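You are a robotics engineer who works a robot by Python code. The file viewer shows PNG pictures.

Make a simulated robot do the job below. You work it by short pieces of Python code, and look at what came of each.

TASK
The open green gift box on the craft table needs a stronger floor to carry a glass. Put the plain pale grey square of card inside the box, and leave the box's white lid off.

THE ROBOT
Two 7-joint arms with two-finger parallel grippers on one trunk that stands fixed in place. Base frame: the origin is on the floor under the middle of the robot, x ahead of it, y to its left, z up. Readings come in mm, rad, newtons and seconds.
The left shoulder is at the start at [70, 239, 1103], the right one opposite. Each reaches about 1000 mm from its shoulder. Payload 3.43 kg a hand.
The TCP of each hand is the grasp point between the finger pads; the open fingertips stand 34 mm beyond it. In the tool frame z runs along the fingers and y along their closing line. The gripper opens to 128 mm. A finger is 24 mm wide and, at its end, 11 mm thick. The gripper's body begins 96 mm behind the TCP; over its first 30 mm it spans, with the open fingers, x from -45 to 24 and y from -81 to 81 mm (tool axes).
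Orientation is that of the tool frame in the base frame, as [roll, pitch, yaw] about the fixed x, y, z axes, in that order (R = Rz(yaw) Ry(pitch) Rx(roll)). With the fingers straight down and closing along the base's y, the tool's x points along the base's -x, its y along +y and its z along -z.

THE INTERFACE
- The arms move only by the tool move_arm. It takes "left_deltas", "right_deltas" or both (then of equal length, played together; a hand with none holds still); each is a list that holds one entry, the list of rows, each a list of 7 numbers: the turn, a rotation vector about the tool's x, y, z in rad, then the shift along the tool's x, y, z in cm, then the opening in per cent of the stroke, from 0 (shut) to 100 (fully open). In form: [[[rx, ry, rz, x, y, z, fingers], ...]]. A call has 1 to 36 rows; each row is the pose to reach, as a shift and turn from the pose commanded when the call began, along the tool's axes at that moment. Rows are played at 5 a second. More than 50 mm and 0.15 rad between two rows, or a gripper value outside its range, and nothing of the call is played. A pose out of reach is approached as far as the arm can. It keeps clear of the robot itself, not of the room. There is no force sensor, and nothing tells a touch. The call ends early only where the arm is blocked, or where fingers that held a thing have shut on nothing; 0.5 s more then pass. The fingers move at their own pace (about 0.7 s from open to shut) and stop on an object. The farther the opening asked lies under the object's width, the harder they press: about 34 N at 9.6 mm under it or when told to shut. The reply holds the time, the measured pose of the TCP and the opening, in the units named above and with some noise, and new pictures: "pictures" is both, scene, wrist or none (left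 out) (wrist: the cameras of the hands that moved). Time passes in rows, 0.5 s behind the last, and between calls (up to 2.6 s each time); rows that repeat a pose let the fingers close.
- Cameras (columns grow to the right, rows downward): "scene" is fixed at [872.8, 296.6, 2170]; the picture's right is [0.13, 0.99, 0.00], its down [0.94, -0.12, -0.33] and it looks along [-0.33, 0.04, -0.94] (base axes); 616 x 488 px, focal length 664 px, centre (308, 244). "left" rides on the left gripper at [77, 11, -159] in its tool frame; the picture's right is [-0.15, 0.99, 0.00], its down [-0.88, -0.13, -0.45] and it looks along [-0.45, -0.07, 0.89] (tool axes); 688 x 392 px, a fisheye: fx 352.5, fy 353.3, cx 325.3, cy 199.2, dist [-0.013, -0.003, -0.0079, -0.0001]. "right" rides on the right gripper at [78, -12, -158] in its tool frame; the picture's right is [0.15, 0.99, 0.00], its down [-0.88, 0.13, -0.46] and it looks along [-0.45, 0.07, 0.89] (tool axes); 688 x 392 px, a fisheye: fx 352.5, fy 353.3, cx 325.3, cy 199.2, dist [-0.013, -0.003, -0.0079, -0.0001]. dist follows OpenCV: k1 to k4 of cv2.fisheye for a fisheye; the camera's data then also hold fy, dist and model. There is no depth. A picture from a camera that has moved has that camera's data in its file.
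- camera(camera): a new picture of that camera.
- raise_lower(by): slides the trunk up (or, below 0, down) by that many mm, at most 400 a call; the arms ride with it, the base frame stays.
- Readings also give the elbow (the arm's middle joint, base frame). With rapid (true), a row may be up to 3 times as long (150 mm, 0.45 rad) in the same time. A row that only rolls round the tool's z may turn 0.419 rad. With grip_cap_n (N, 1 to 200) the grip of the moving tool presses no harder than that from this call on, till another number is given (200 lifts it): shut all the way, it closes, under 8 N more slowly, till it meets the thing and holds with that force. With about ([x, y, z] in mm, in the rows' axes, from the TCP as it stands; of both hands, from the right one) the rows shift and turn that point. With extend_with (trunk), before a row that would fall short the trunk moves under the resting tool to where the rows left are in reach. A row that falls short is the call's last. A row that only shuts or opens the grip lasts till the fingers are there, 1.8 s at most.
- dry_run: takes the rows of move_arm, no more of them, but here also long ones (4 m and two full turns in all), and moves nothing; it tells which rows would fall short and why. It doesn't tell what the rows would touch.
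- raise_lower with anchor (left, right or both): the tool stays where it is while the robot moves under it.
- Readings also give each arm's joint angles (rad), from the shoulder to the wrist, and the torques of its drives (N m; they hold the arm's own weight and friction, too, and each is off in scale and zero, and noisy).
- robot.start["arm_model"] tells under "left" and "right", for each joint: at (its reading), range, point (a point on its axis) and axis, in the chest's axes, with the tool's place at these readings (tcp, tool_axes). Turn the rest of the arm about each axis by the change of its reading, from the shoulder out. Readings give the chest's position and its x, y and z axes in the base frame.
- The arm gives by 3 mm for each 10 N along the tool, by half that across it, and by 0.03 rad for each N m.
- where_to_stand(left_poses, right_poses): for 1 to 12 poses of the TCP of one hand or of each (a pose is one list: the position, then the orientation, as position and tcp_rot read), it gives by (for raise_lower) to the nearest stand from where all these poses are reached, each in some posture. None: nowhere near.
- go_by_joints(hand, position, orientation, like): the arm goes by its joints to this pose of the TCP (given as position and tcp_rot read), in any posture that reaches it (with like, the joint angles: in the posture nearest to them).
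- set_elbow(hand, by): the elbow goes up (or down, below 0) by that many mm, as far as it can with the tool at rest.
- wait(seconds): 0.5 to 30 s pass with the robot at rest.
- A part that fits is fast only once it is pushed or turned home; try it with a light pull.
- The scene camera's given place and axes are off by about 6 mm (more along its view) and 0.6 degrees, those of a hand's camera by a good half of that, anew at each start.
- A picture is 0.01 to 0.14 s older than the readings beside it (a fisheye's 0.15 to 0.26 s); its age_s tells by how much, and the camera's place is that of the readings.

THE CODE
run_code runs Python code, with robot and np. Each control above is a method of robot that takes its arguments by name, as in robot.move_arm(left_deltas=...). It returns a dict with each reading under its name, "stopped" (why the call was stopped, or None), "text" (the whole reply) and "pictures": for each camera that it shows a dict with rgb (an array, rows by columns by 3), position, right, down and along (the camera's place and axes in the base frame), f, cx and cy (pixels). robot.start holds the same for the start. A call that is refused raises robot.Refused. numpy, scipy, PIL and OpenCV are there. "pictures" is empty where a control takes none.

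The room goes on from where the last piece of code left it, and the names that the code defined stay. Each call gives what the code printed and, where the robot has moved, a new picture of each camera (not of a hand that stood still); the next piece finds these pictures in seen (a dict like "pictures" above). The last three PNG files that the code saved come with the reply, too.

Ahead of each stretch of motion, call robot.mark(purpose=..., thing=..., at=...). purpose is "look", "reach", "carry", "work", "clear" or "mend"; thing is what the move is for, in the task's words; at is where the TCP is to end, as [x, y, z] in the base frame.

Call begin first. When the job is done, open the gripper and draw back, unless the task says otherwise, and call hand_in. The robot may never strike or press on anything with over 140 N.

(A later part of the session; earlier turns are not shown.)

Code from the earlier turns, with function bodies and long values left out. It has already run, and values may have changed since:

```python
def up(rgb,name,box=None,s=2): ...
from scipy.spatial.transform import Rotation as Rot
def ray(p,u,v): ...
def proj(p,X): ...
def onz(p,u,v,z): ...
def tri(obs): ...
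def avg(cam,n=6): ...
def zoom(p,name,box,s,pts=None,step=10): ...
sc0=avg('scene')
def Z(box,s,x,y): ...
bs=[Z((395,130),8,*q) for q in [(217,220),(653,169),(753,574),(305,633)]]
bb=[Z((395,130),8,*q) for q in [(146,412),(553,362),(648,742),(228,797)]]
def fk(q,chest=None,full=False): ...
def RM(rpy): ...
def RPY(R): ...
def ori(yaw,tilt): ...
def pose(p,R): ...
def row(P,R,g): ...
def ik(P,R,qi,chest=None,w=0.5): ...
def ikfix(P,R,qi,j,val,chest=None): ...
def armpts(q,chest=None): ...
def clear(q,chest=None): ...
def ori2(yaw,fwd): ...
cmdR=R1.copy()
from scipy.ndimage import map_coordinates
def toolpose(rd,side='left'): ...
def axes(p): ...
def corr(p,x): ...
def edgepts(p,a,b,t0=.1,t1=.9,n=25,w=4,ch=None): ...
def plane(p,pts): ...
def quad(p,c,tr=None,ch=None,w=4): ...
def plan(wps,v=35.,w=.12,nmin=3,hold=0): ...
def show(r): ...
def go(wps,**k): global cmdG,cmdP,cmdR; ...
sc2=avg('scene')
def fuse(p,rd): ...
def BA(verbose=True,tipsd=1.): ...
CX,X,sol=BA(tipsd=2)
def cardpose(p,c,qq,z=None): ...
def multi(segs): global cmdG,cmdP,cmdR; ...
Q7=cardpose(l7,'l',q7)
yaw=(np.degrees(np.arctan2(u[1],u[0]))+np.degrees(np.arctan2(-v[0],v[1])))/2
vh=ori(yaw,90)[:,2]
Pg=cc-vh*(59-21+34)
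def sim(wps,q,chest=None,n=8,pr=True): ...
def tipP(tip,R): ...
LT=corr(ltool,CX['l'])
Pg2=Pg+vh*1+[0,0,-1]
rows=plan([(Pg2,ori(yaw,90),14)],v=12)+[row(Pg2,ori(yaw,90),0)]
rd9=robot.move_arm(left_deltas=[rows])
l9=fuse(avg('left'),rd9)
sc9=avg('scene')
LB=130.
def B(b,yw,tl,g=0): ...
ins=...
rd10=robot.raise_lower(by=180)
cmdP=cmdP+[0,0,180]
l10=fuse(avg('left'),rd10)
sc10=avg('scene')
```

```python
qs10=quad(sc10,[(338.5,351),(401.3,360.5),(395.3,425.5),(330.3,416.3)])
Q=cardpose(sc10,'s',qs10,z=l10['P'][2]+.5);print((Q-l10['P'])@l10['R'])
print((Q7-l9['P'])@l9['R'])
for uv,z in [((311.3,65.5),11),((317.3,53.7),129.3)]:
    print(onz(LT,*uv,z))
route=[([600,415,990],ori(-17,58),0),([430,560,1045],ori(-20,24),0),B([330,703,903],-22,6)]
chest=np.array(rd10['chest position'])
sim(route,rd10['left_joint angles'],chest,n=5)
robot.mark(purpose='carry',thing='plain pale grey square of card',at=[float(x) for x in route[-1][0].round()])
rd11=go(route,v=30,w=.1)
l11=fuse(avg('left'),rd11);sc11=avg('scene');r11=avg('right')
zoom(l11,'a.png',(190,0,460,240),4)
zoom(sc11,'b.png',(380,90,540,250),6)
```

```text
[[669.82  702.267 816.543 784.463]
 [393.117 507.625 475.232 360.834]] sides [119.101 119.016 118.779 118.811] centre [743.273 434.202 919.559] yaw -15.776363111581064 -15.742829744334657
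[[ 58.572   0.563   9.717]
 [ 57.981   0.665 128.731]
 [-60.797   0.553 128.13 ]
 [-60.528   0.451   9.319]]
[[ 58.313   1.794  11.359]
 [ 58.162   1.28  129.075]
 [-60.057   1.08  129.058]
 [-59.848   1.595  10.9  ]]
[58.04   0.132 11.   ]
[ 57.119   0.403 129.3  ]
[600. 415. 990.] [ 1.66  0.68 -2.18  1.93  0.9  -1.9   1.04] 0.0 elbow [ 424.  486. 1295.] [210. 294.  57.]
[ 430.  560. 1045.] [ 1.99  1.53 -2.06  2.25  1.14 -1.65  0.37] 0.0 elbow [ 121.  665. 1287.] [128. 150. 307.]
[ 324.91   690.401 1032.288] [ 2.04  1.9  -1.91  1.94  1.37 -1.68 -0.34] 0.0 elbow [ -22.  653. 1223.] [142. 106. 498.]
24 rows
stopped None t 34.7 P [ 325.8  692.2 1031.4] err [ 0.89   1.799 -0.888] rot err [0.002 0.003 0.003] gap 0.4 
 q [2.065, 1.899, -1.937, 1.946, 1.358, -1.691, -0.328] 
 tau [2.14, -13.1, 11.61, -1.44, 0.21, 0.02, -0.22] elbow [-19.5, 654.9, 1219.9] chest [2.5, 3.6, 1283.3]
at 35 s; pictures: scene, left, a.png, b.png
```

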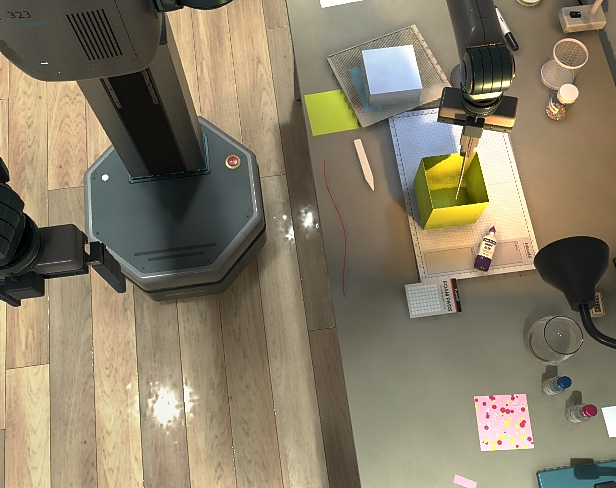

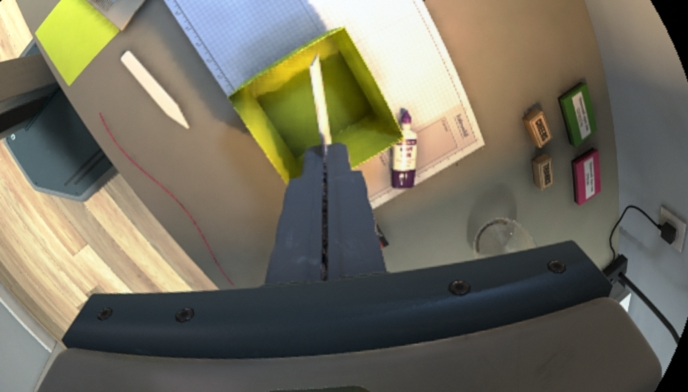

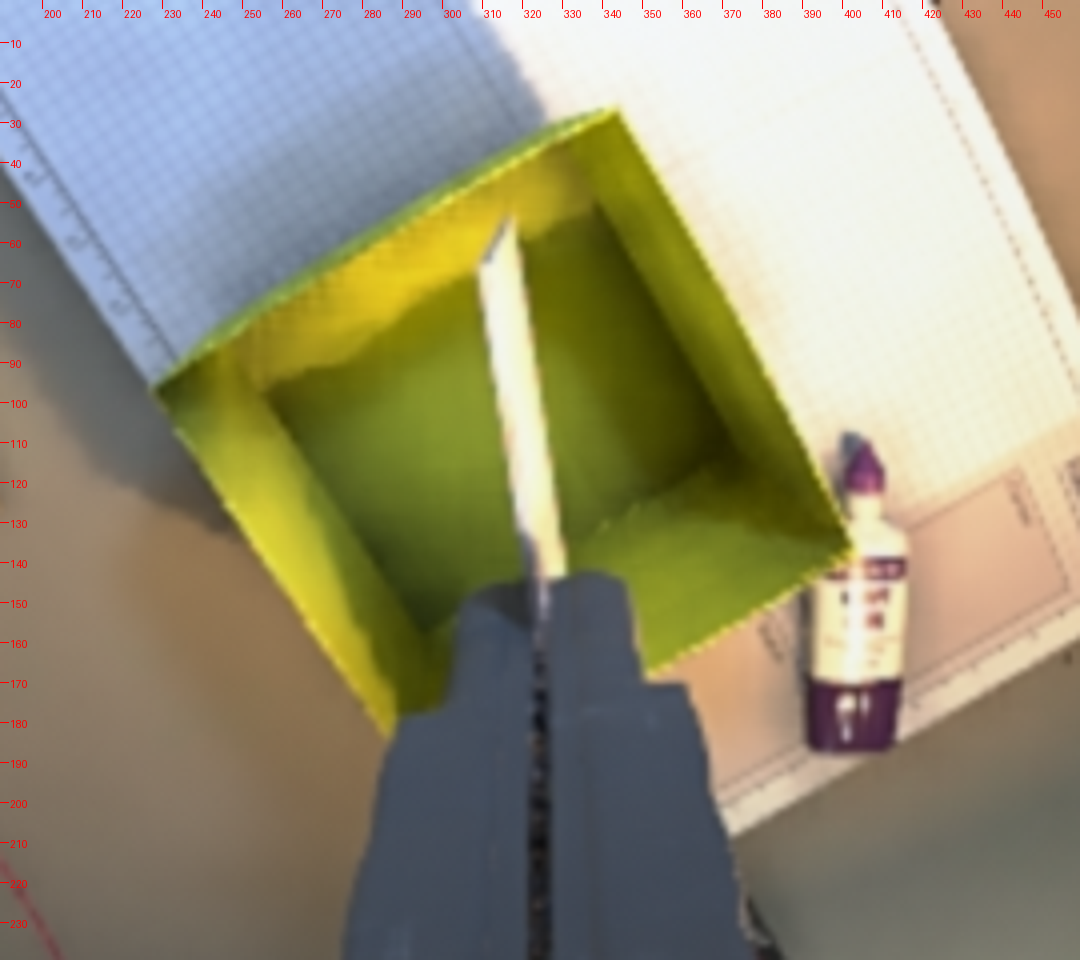

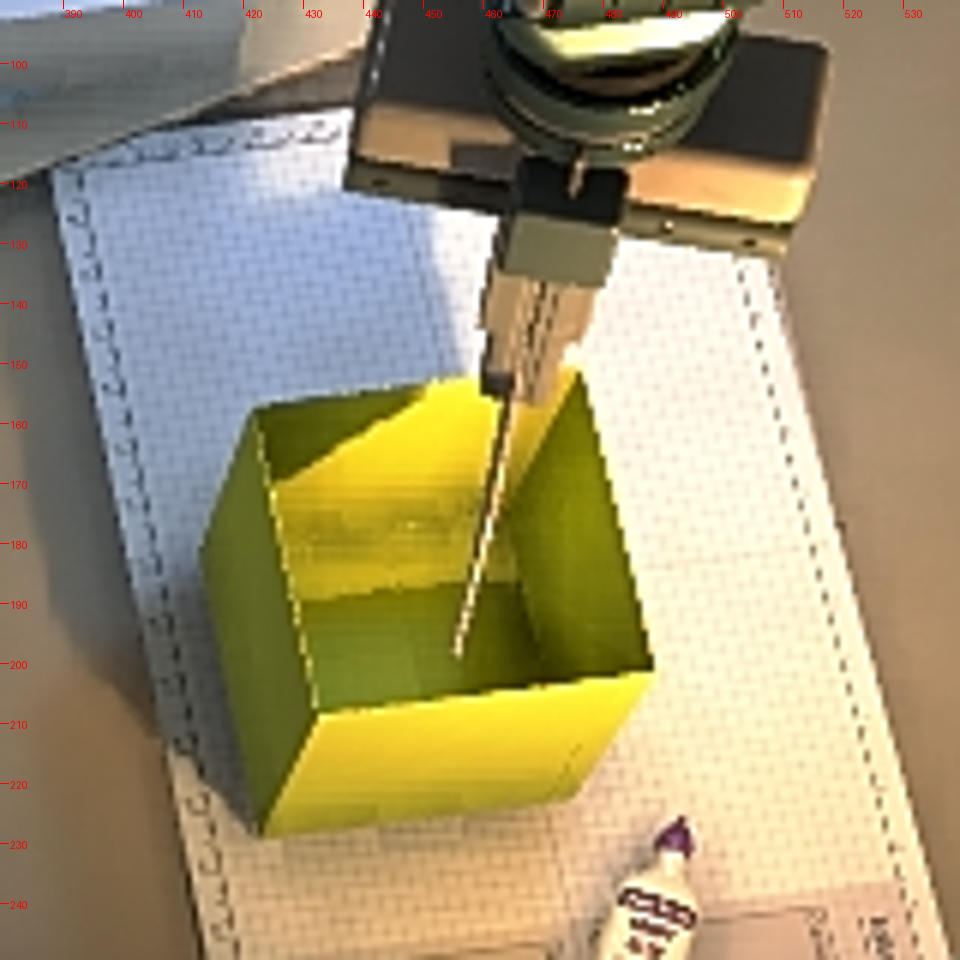

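```python
def ridgepts(p,a,b,t0=.1,t1=.9,n=25,w=2.5,ch=(1,1,-1)):
    img=p['rgb']@np.array(ch,float);da=ray(p,*a)[1];db=ray(p,*b)[1];out=[]
    for t in np.linspace(t0,t1,n):
        c=proj(p,p['position']+100*(da*(1-t)+db*t))[0];c2=proj(p,p['position']+100*(da*(1-t-.01)+db*(t+.01)))[0]
        tt=(c2-c)/np.linalg.norm(c2-c);nn=np.array([-tt[1],tt[0]]);s=np.linspace(-w,w,int(w*20)+1)
        v=sum(map_coordinates(img,[(c+k*tt+s[:,None]*nn)[:,1],(c+k*tt+s[:,None]*nn)[:,0]],order=3) for k in (-1,0,1))
        out.append(c+nn*s[np.argmax(v)])
    return np.array(out)
def corners(p,E):
    ns=[plane(p,e) for e in E];o=[]
    for i in range(4):
        d=np.cross(ns[i-1],ns[i]);d*=np.sign(d@p['along']);o.append(proj(p,p['position']+100*d)[0])
    return np.array(o)
c=[(227,97),(344,26.5),(403,137),(296,195)]
E=[ridgepts(l11,c[0],c[1],.05,.95),edgepts(l11,c[1],c[2],.1,.7,w=3,ch=[.3,.6,.1]),edgepts(l11,c[2],c[3],.13,.45,w=3,ch=[0,0,1]),edgepts(l11,c[3],c[0],.2,.85,w=3,ch=[.3,.6,.1])]
b11=corners(l11,E);print(b11)
zoom(l11,'a.png',(215,15,415,205),5,np.vstack(E+[b11]))
bs2=corners(sc0,[edgepts(sc0,bs[0],bs[1],w=2.5,ch=[0,0,1]),edgepts(sc0,bs[1],bs[2],w=2.5,ch=[.3,.6,.1]),edgepts(sc0,bs[2],bs[3],w=2.5,ch=[.3,.6,.1]),ridgepts(sc0,bs[3],bs[0],.05,.4,w=2)])
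print(bs2)
for i in range(4): print(tri([(corr(l11,CX['l']),*b11[i]),(corr(sc0,CX['s']),*bs2[i])]))
for z in [870,873,876]: cardpose(l11,'l',b11,z)
cardpose(sc0,'s',bs2,873);cardpose(sc0,'s',bb,749)
CT=np.array([[58,0,10.7],[57.3,0,128.9],[-60.9,0,128.3],[-60.2,0,10.1]])
CW=l11['P']+CT@l11['R'].T;print(CW,proj(corr(sc11,CX['s']),CW),proj(LT,CT))
for uv in [(295,158),(371.5,113)]: 
    for z in [745,750,755]: print(onz(corr(l11,CX['l']),*uv,z))
```

```text
[[227.488  98.358]
 [343.943  27.315]
 [404.48  137.327]
 [296.106 199.009]]
[[421.69  157.759]
 [476.4   150.379]
 [489.034 201.433]
 [432.876 208.523]]
(array([270.936, 639.201, 872.661]), [array([-0.4, -0.1]), array([0.1, 0.1])])
(array([270.353, 759.899, 875.29 ]), [array([-0.4,  0.1]), array([0.2, 0. ])])
(array([390.249, 761.469, 872.557]), [array([-0.6,  0.1]), array([ 0.3, -0. ])])
(array([390.112, 639.456, 872.732]), [array([ 0.2, -0. ]), array([-0.1, -0. ])])
[[271.328 270.729 391.539 391.174]
 [638.892 761.091 762.481 638.689]] sides [119.846 122.201 120.818 123.793] centre [331.192 700.289 870.   ] yaw 0.28262083520012343 0.05445384538762646
[[271.188 270.595 390.267 389.906]
 [639.571 760.62  761.996 639.37 ]] sides [118.718 121.05  119.68  122.627] centre [330.489 700.389 873.   ] yaw 0.2826208352000711 0.05445384538763449
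[[271.048 270.461 388.996 388.638]
 [640.25  760.148 761.512 640.051]] sides [117.589 119.9   118.543 121.461] centre [329.786 700.49  876.   ] yaw 0.2826208352001004 0.054453845387615565
[[270.8   269.178 390.33  390.302]
 [638.843 760.343 760.682 639.535]] sides [119.504 121.511 121.153 121.147] centre [330.152 699.85  873.   ] yaw 0.24544976371350638 0.3762540558417923
[[269.652 269.814 390.53  390.901]
 [639.146 760.849 762.547 639.859]] sides [121.251 121.703 120.728 122.689] centre [330.224 700.6   749.   ] yaw 0.5711635419837172 0.04910857032015146
[[ 272.31   714.744 1021.175]
 [ 277.213  726.28   903.64 ]
 [ 386.956  682.372  903.808]
 [ 382.053  670.836 1021.343]] [[472.7   119.945]
 [465.118 149.065]
 [455.639 198.875]
 [462.62  173.23 ]] [[311.009  65.679]
 [316.753  53.581]
 [336.39  187.778]
 [341.93  270.215]]
[392.083 640.826 745.   ]
[390.555 641.617 750.   ]
[389.027 642.408 755.   ]
[391.4   757.926 745.   ]
[389.879 757.397 750.   ]
[388.359 756.868 755.   ]
at 35 s; pictures: a.png
```

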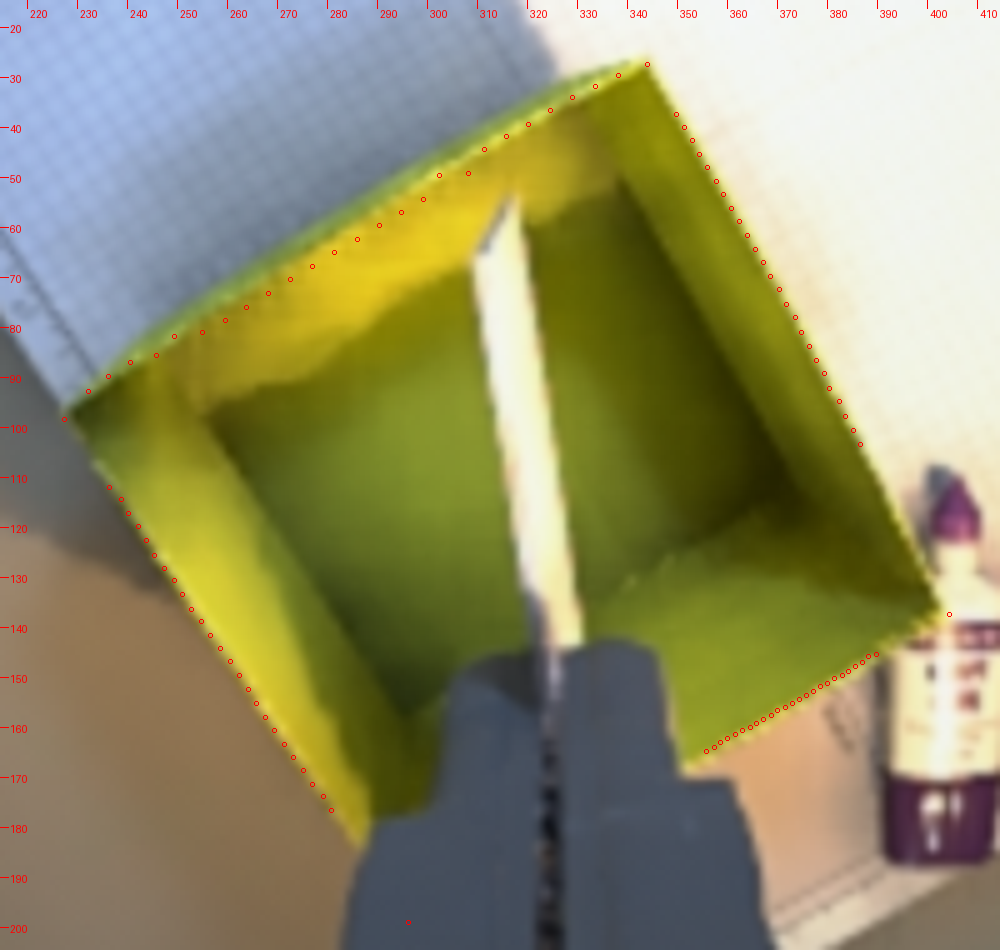

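```python
bt=np.array([-1.7,0,128.6]);Rc=Rot.from_rotvec([0,-.005,0]).as_matrix()   # card frame in the tool frame
def B(b,yw,tl,g=0):
    R=ori(yw,tl)@Rc.T;return (np.array(b,float)-R@bt,R,g)
wpt=B([330,706,805],-17,6)
print(robot.dry_run(left_deltas=[[row(*a) for a in [wpt,B([330,716,790],.25,10),B([330,757,753],.25,32),B([330,757-80,753+128],.25,32)]]])['text'])
robot.mark(purpose='carry',thing='plain pale grey square of card',at=[float(x) for x in B([330,757,753],.25,32)[0].round()])
rd12=go([wpt],v=15,w=.06)
l12=fuse(avg('left'),rd12);sc12=avg('scene')
print(l12['P']+CT@l12['R'].T)
zoom(l12,'a.png',(150,0,490,270),3.5)
zoom(sc12,'b.png',(380,90,540,250),6,np.r_[bs2,bb])
```

```text
every row is in reach
9 rows
stopped None t 37.6 P [323.3 693.9 931.4] err [-1.759  0.447 -1.502] rot err [ 0.     0.002 -0.002] gap 0.4 
 q [2.035, 1.892, -2.196, 1.89, 1.271, -1.426, -0.23] 
 tau [2.01, -11.88, 11.26, -0.39, 0.05, -0.1, -0.14] elbow [-21.8, 653.4, 1216.7] chest [3.8, 2.8, 1283.0]
[[268.293 712.226 921.271]
 [271.787 723.941 803.702]
 [384.734 689.089 803.486]
 [381.239 677.375 921.054]]
at 38 s; pictures: scene, left, a.png, b.png
```

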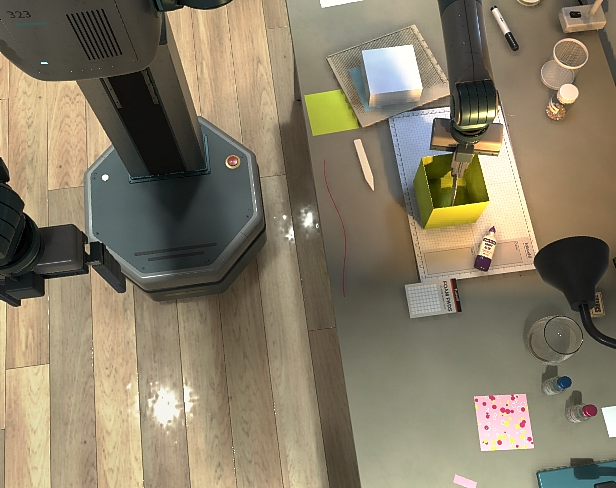

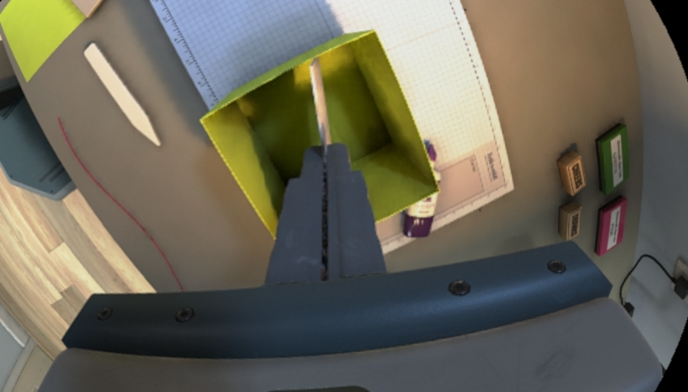

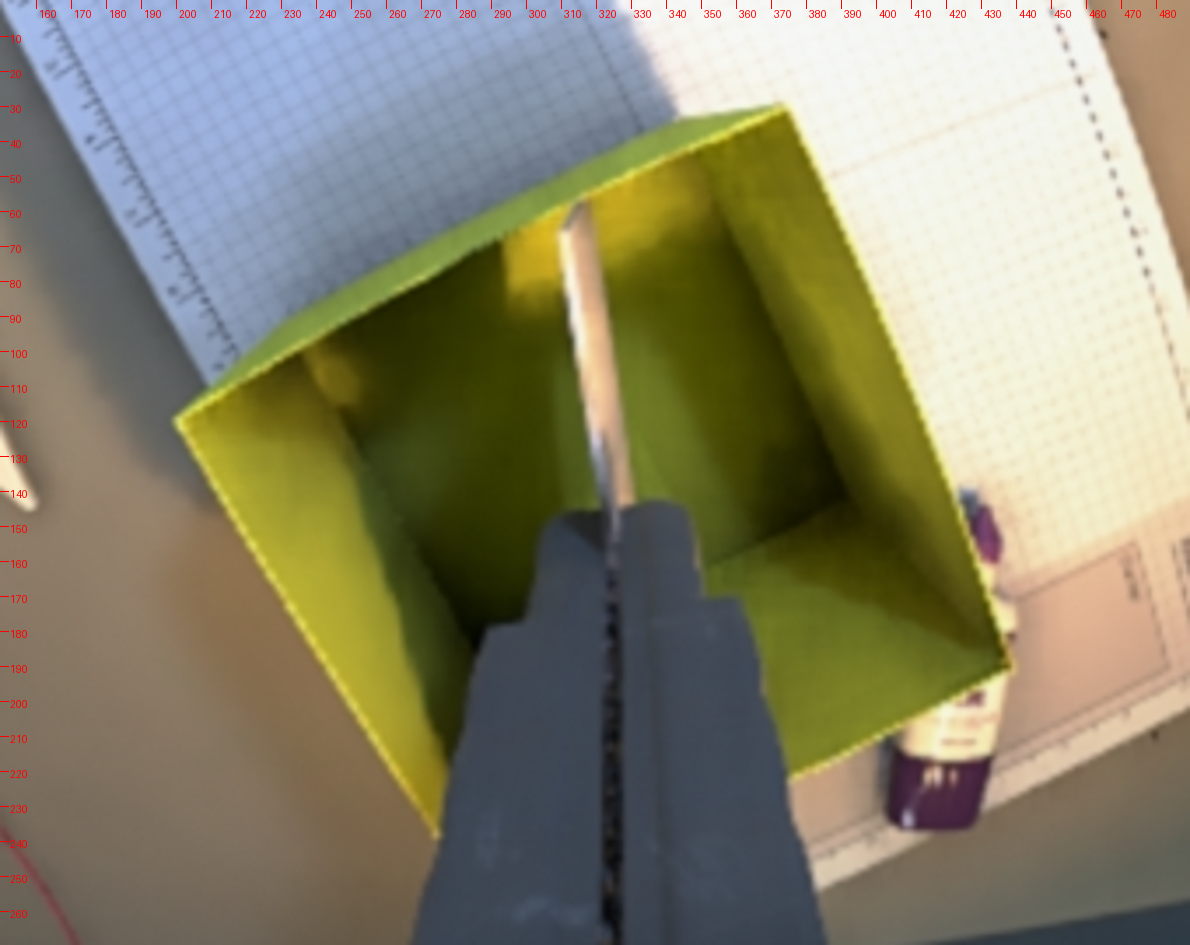

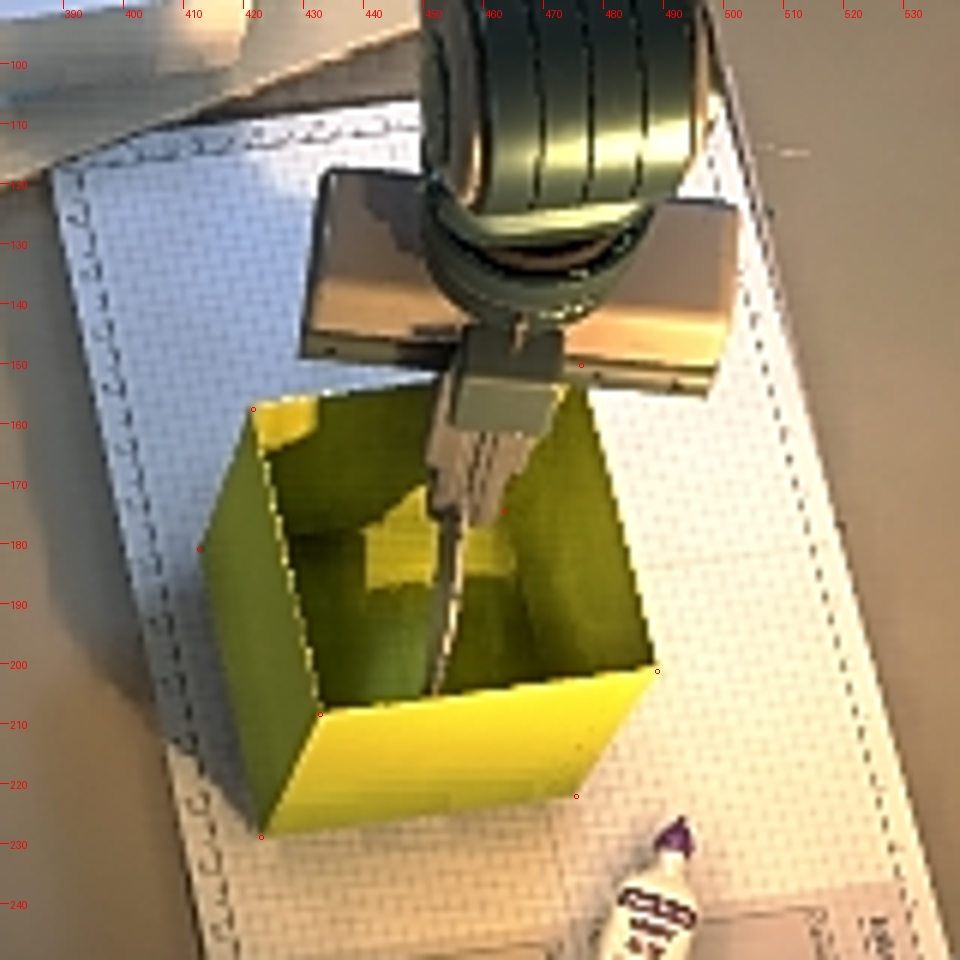

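```python
c=[(199.7,119.5),(374.3,29),(438.3,190),(292,262)]
E=[ridgepts(l12,c[0],c[1],.05,.95,w=2,ch=(.3,.6,.1)),ridgepts(l12,c[1],c[2],.1,.65,w=2,ch=(1,1,-1.2)),ridgepts(l12,c[2],c[3],.13,.42,w=2,ch=(.3,.7,0)),ridgepts(l12,c[3],c[0],.25,.9,w=2,ch=(.3,.6,.1))]
b12=corners(l12,E);print(b12)
zoom(l12,'a.png',(185,15,455,255),4,np.vstack(E+[b12]))
for z in [871,873,875]: cardpose(l12,'l',b12,z)
for uv in [(392.5,141.5)]: 
    for z in [745,750,755]: print(onz(corr(l12,CX['l']),*uv,z))
e=edgepts(l12,(233,88),(343,32.5),n=5,w=3,ch=[0,0,1]);print(np.array([onz(corr(l12,CX['l']),*q,749) for q in e]))
```

```text
[[199.714 118.647]
 [374.886  29.418]
 [440.815 191.203]
 [290.317 261.052]]
[[269.095 268.343 392.326 391.982]
 [636.557 759.129 761.319 637.606]] sides [122.892 122.575 124.003 123.714] centre [330.437 698.653 871.   ] yaw 0.7517651956192782 0.09494431051759049
[[268.952 268.206 391.051 390.71 ]
 [637.208 758.654 760.825 638.247]] sides [121.763 121.449 122.864 122.578] centre [329.73  698.733 873.   ] yaw 0.7517651956192689 0.09494431051761369
[[268.808 268.07  389.776 389.438]
 [637.859 758.18  760.33  638.889]] sides [120.635 120.323 121.726 121.442] centre [329.023 698.814 875.   ] yaw 0.7517651956192862 0.09494431051761021
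[391.131 760.292 745.   ]
[389.129 759.524 750.   ]
[387.127 758.756 755.   ]
[[268.495 653.059 749.   ]
 [268.442 676.594 749.   ]
 [267.978 700.06  749.   ]
 [267.984 723.452 749.   ]
 [267.49  746.783 749.   ]]
at 38 s; pictures: a.png
```

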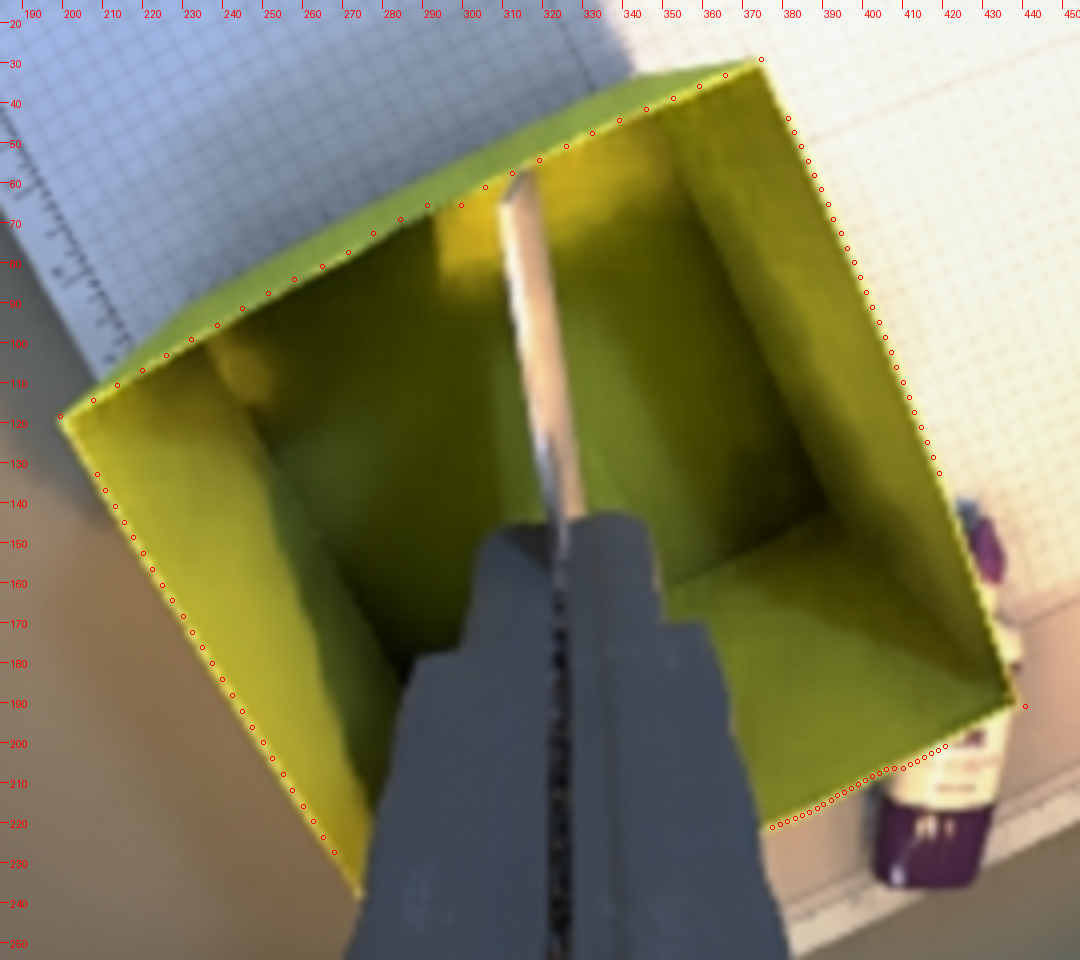

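```python
wq=[B([329.8,712,790],.4,7),B([329.7,738,768],.4,20),B([329.6,754,755.5],.4,32)]
robot.mark(purpose='carry',thing='plain pale grey square of card',at=[float(x) for x in wq[-1][0].round()])
rd13=go(wq,v=10,w=.05)
l13=fuse(avg('left'),rd13);sc13=avg('scene');r13=avg('right')
print(l13['P']+CT@l13['R'].T)
zoom(l13,'a.png',(210,0,530,270),3.5)
zoom(sc13,'b.png',(360,110,520,250),6,np.r_[bs2,bb])
zoom(r13,'c.png',(540,0,688,130),6)
```

```text
19 rows
stopped None t 41.7 P [328.4 685.3 863. ] err [-0.619 -0.543 -1.565] rot err [-0.003  0.001 -0.001] gap 0.4 
 q [1.525, 1.616, -2.201, 2.035, 0.738, -1.318, 0.74] 
 tau [5.4, 1.94, 8.21, -0.56, -0.06, -0.67, -0.19] elbow [76.9, 666.6, 1266.2] chest [5.2, 3.0, 1282.5]
[[270.354 690.867 854.217]
 [270.028 753.198 753.785]
 [388.227 753.93  753.738]
 [388.553 691.6   854.17 ]]
at 42 s; pictures: scene, left, a.png, b.png, c.png
```

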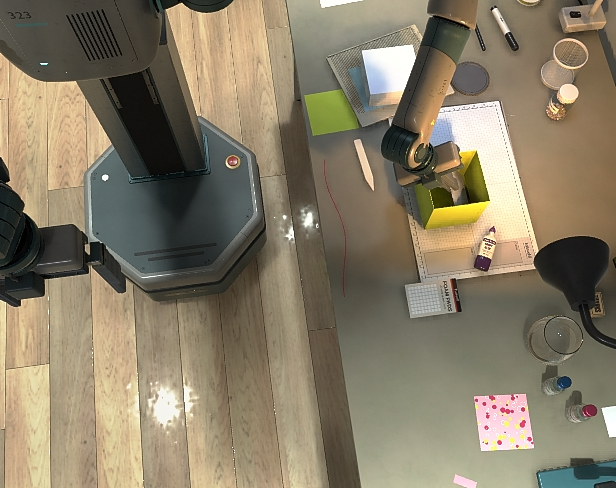

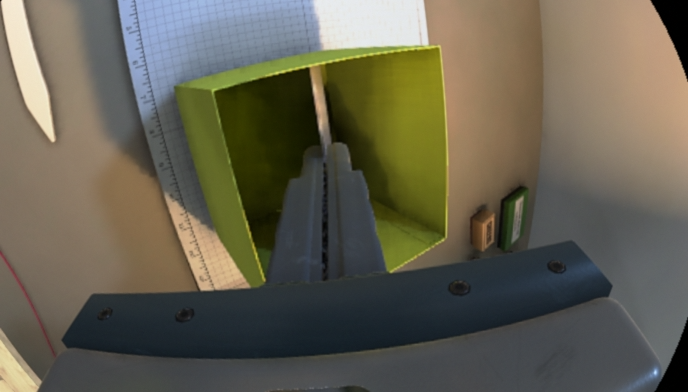

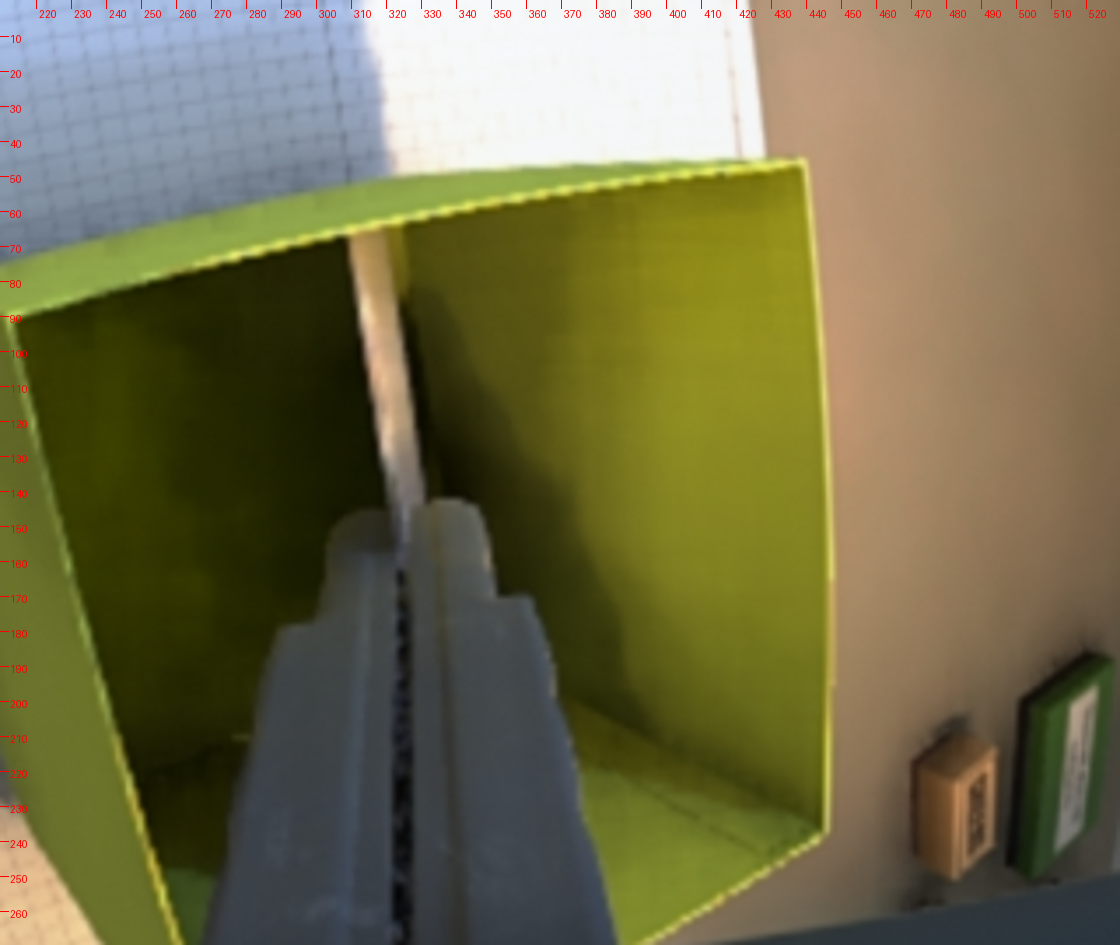

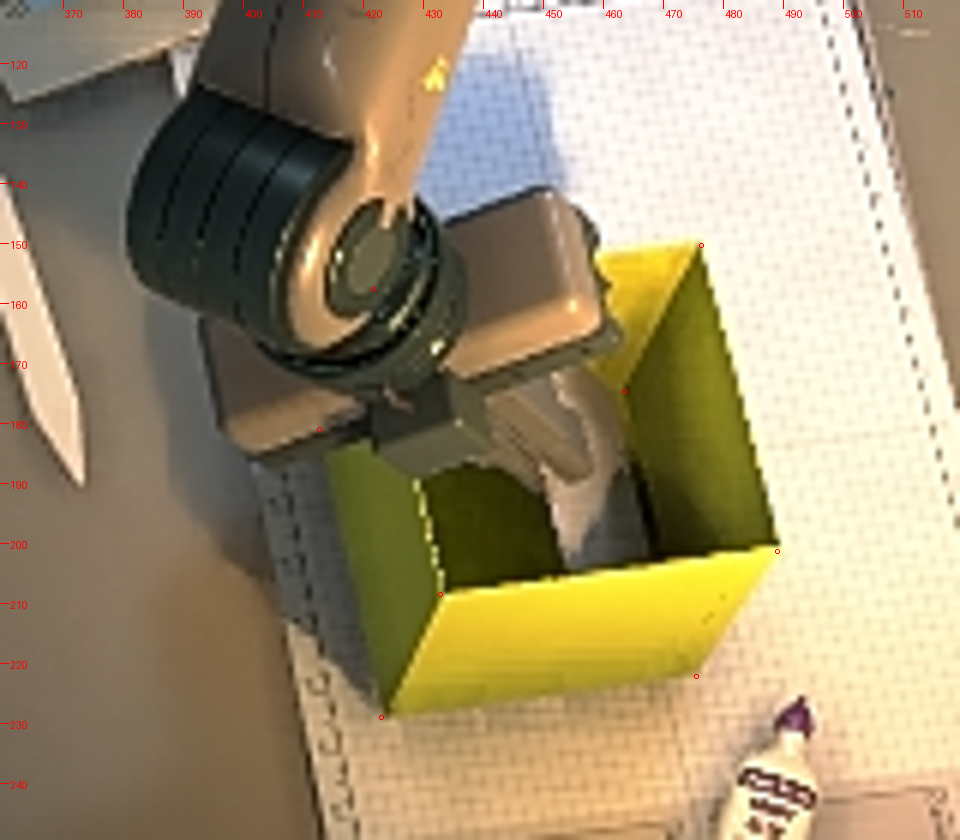

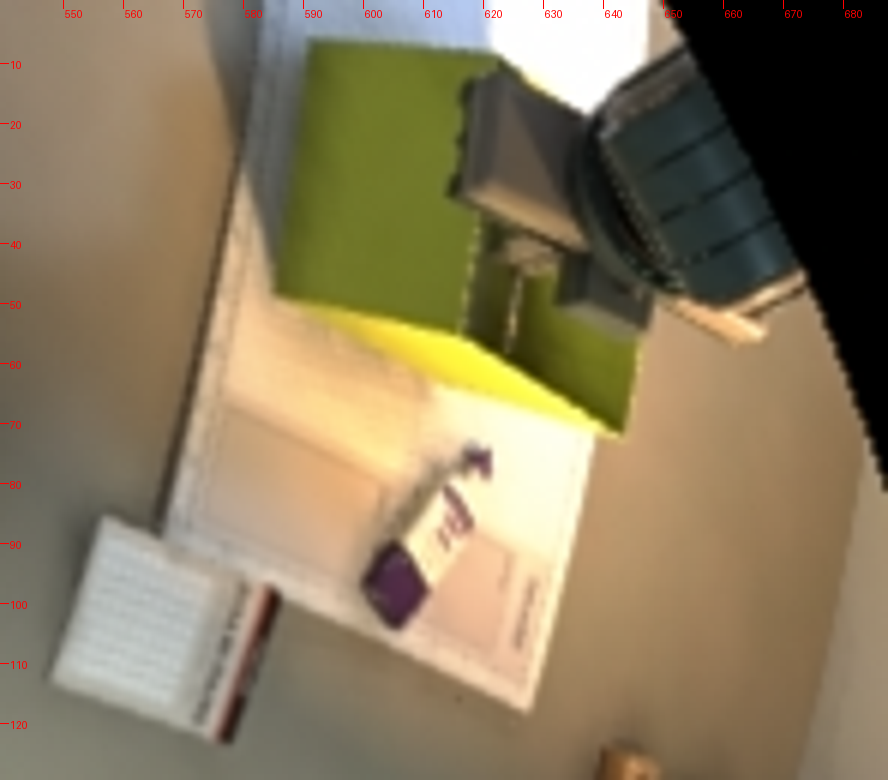

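```python
L13=corr(l13,CX['l'])
for uv,i in [((213,90),0),((439.5,45.5),1),((446,237.5),2)]:
    print(onz(L13,*uv,873.5),tri([(L13,*uv),(corr(l12,CX['l']),*[(199.7,119.3),(374.5,29.4),(438.5,190)][i])]))
print('near foot',onz(L13,175.5,85.5,749))
g=np.clip(l13['rgb']/255,0,1)**.5*255
P_=[[x,y,z] for x in (300,340) for y,z in [(759,750),(753.5,753.8)]]
print(proj(L13,P_))
zoom(g,'a.png',(280,40,380,160),8,proj(L13,P_))
g=np.clip(sc13['rgb']/255,0,1)**.6*255
zoom(g,'b.png',(440,160,490,215),14)
for uv in [(465.3,195),(467.2,195)]: print(onz(corr(sc13,CX['s']),*uv,753.8),onz(corr(sc13,CX['s']),*uv,750))
```

```text
[269.456 638.752 873.5  ] (array([269.126, 638.089, 876.404]), [array([-0. , -0.2]), array([0. , 0.1])])
[267.464 759.823 873.5  ] (array([267.651, 757.931, 875.124]), [array([0.1, 0.6]), array([-0.2, -0.5])])
[389.52 762.85 873.5 ] (array([386.213, 758.516, 877.162]), [array([0. , 0.6]), array([-0. , -0.5])])
near foot [270.358 641.278 749.   ]
[[325.566  88.103]
 [322.302  89.616]
 [331.904 133.793]
 [328.885 136.169]]
[322.829 752.219 753.8  ] [321.353 753.439 750.   ]
[323.418 756.592 753.8  ] [321.943 757.824 750.   ]
at 42 s; pictures: a.png, b.png
```

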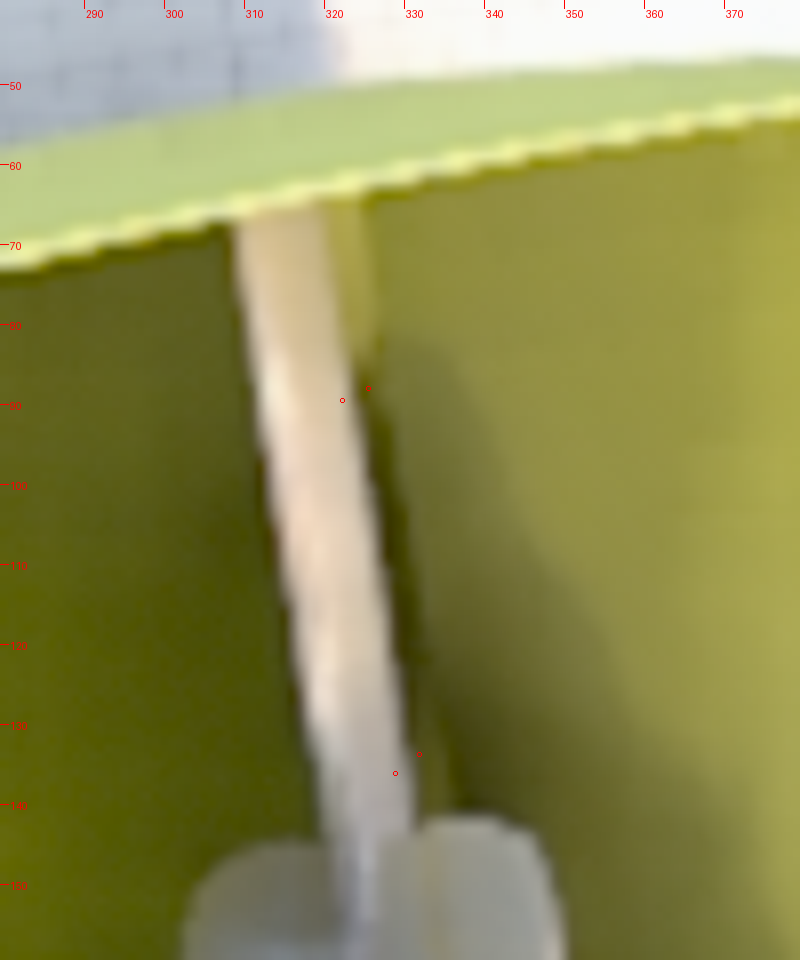

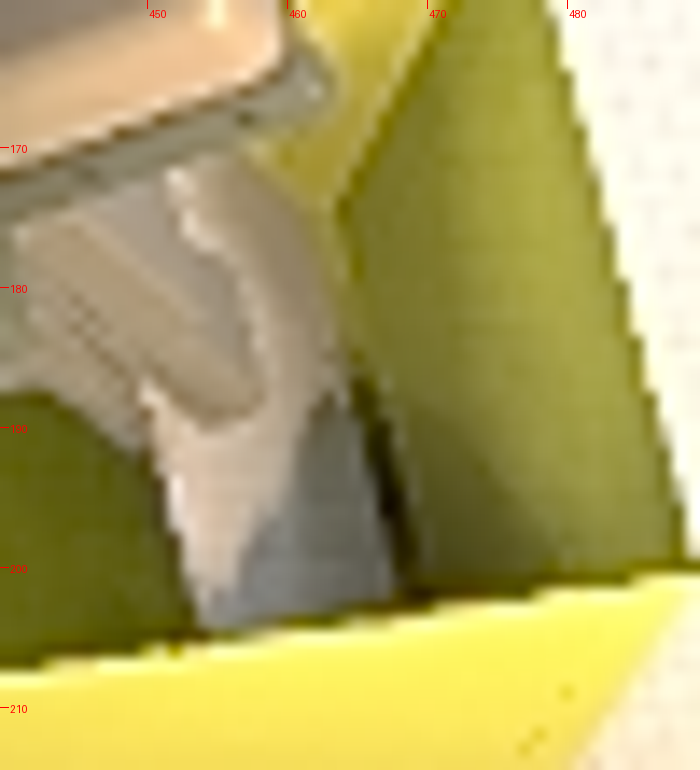

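```python
Ps=cmdP+[0,4.5,-1.5];Rs=cmdR.copy()
robot.mark(purpose='carry',thing='plain pale grey square of card',at=[float(x) for x in Ps.round()])
rd14=go([(Ps,Rs,0)],nmin=2)
Pe=np.array([330,682,1005.])
robot.mark(purpose='clear',thing='plain pale grey square of card',at=Pe.tolist())
cmdG=11
wz=[(Ps-Rs[:,2]*35,Rs,11),(Ps+[0,-22,75],ori(.4,24),14),(Pe,ori(.4,8),30)]
rows=[row(Ps,Rs,11)]+plan(wz,v=14,w=.06)
t=robot.dry_run(left_deltas=[rows])['text'];print(len(rows),t);assert 'every row' in t
rd15=robot.move_arm(left_deltas=[rows]);cmdP,cmdR,cmdG=wz[-1];show(rd15)
l15=fuse(avg('left'),rd15);sc15=avg('scene');r15=avg('right')
zoom(l15,'a.png',(220,10,440,210),5)
zoom(sc15,'b.png',(380,110,520,250),7,np.r_[bs2,bb])
```

```text
2 rows
stopped None t 42.5 P [329.1 688.9 860.9] err [ 0.081 -1.443 -2.165] rot err [-0.003  0.004  0.001] gap 0.4 
 q [1.522, 1.616, -2.201, 2.023, 0.738, -1.307, 0.733] 
 tau [5.25, 2.46, 8.78, -1.19, -0.09, -0.5, -0.24] elbow [76.9, 666.6, 1266.2] chest [5.2, 3.0, 1282.5]
15 every row is in reach
stopped None t 46.2 P [ 331.   681.7 1004.5] err [ 1.  -0.3 -0.5] rot err [-0.003  0.001 -0.003] gap 37.6 
 q [1.693, 1.836, -1.777, 1.97, 1.37, -1.518, 0.154] 
 tau [3.64, -1.99, 11.68, -1.58, 0.27, -0.08, -0.2] elbow [-12.2, 659.5, 1266.5] chest [4.8, 3.1, 1282.5]
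at 46 s; pictures: scene, left, a.png, b.png
```

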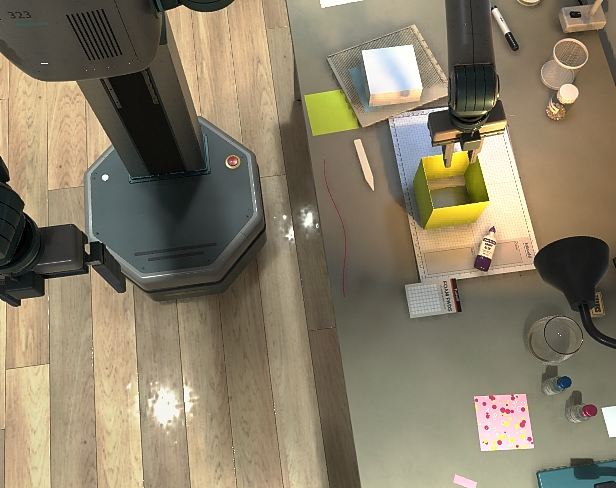

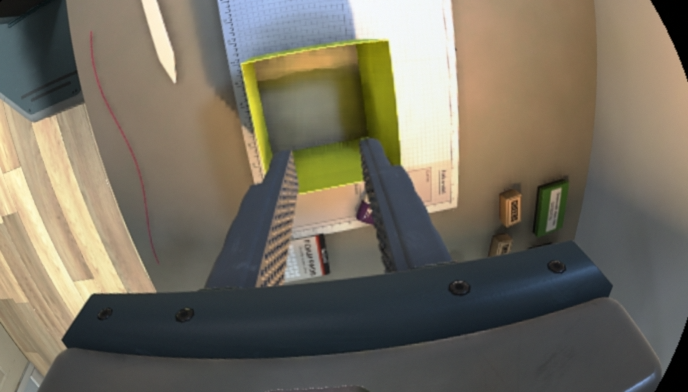

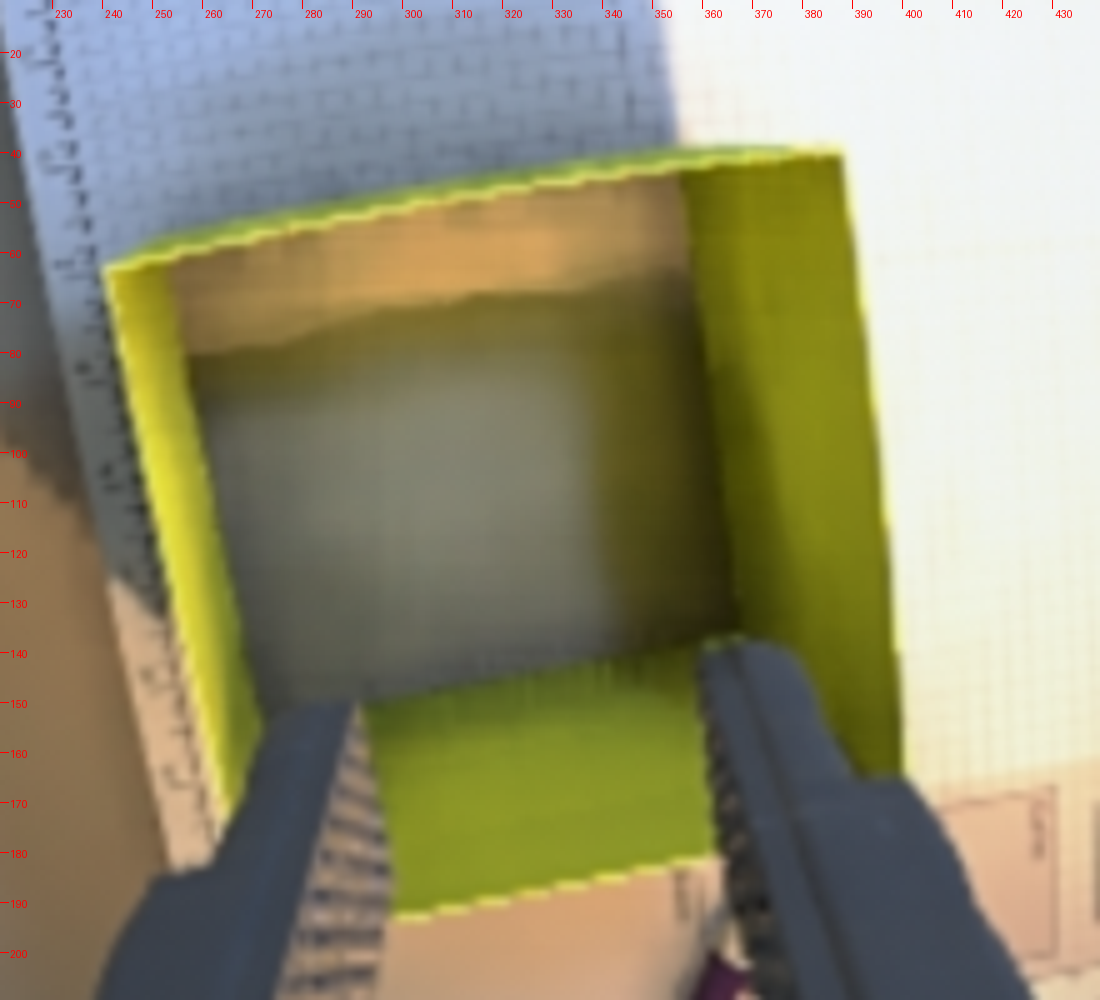

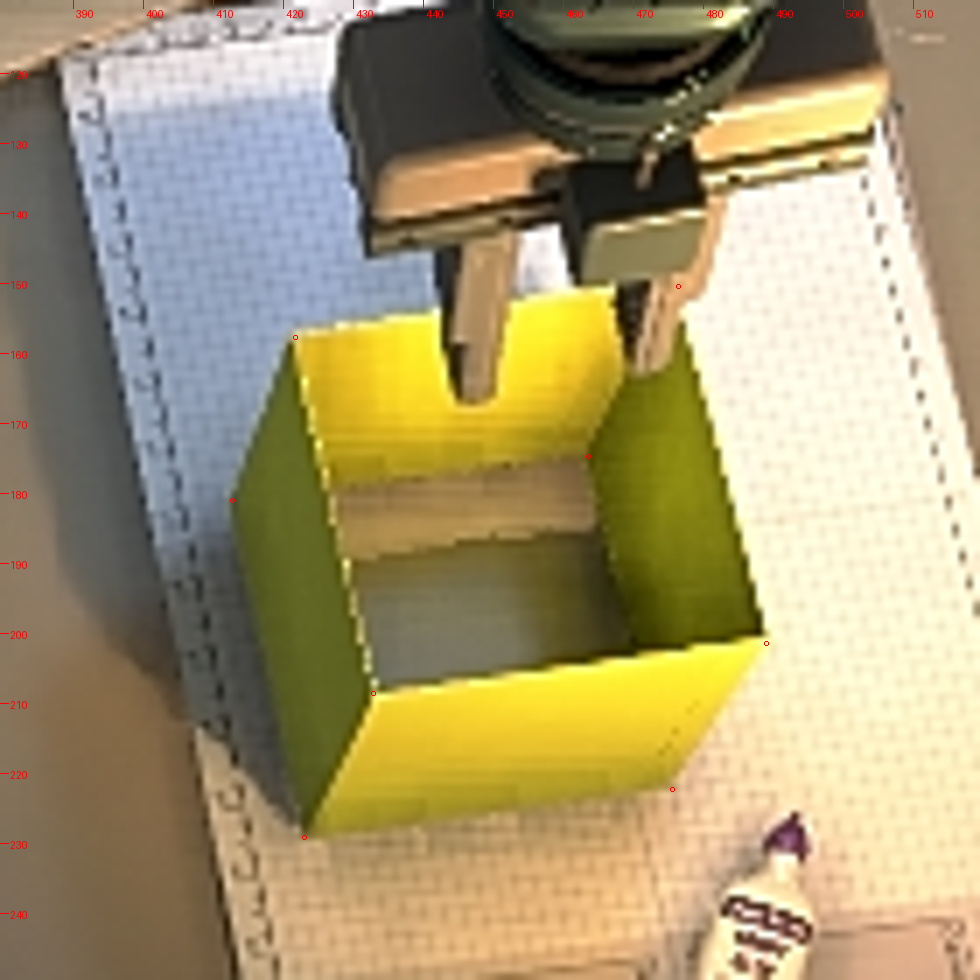

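```python
def onx(p,u,v,x):
    o,d=ray(p,u,v);return o+d*(x-o[0])/d[0]
L=corr(l15,CX['l'])
print('rim',onz(L,240.5,63,874),onz(L,388,39.5,874),onz(L,330,187,874))
for q in edgepts(l15,(295,149.7),(358,139),n=6,w=3,ch=[0,1,-1]): print('hand',onx(L,*q,389.3))
for q in edgepts(sc15,(428,179),(463,174.7),n=6,w=3,ch=[0,1,-1]): print('scene',onx(corr(sc15,CX['s']),*q,269.7))
up(np.hstack([sc2['rgb'][:,280:],sc15['rgb'][:,280:]]),'a.png',None,2)
```

```text
rim [270.463 638.123 874.   ] [268.981 759.651 874.   ] [391.66  694.235 874.   ]
hand [389.3   677.156 756.094]
hand [389.3   689.461 756.087]
hand [389.3   701.86  755.718]
hand [389.3   714.376 755.066]
hand [389.3   726.929 754.927]
hand [389.3   739.543 754.882]
scene [269.7   683.385 751.282]
scene [269.7   696.594 751.562]
scene [269.7   709.853 751.86 ]
scene [269.7   723.23  751.906]
scene [269.7   736.554 752.371]
scene [269.7   749.845 753.14 ]
at 46 s; pictures: a.png
```

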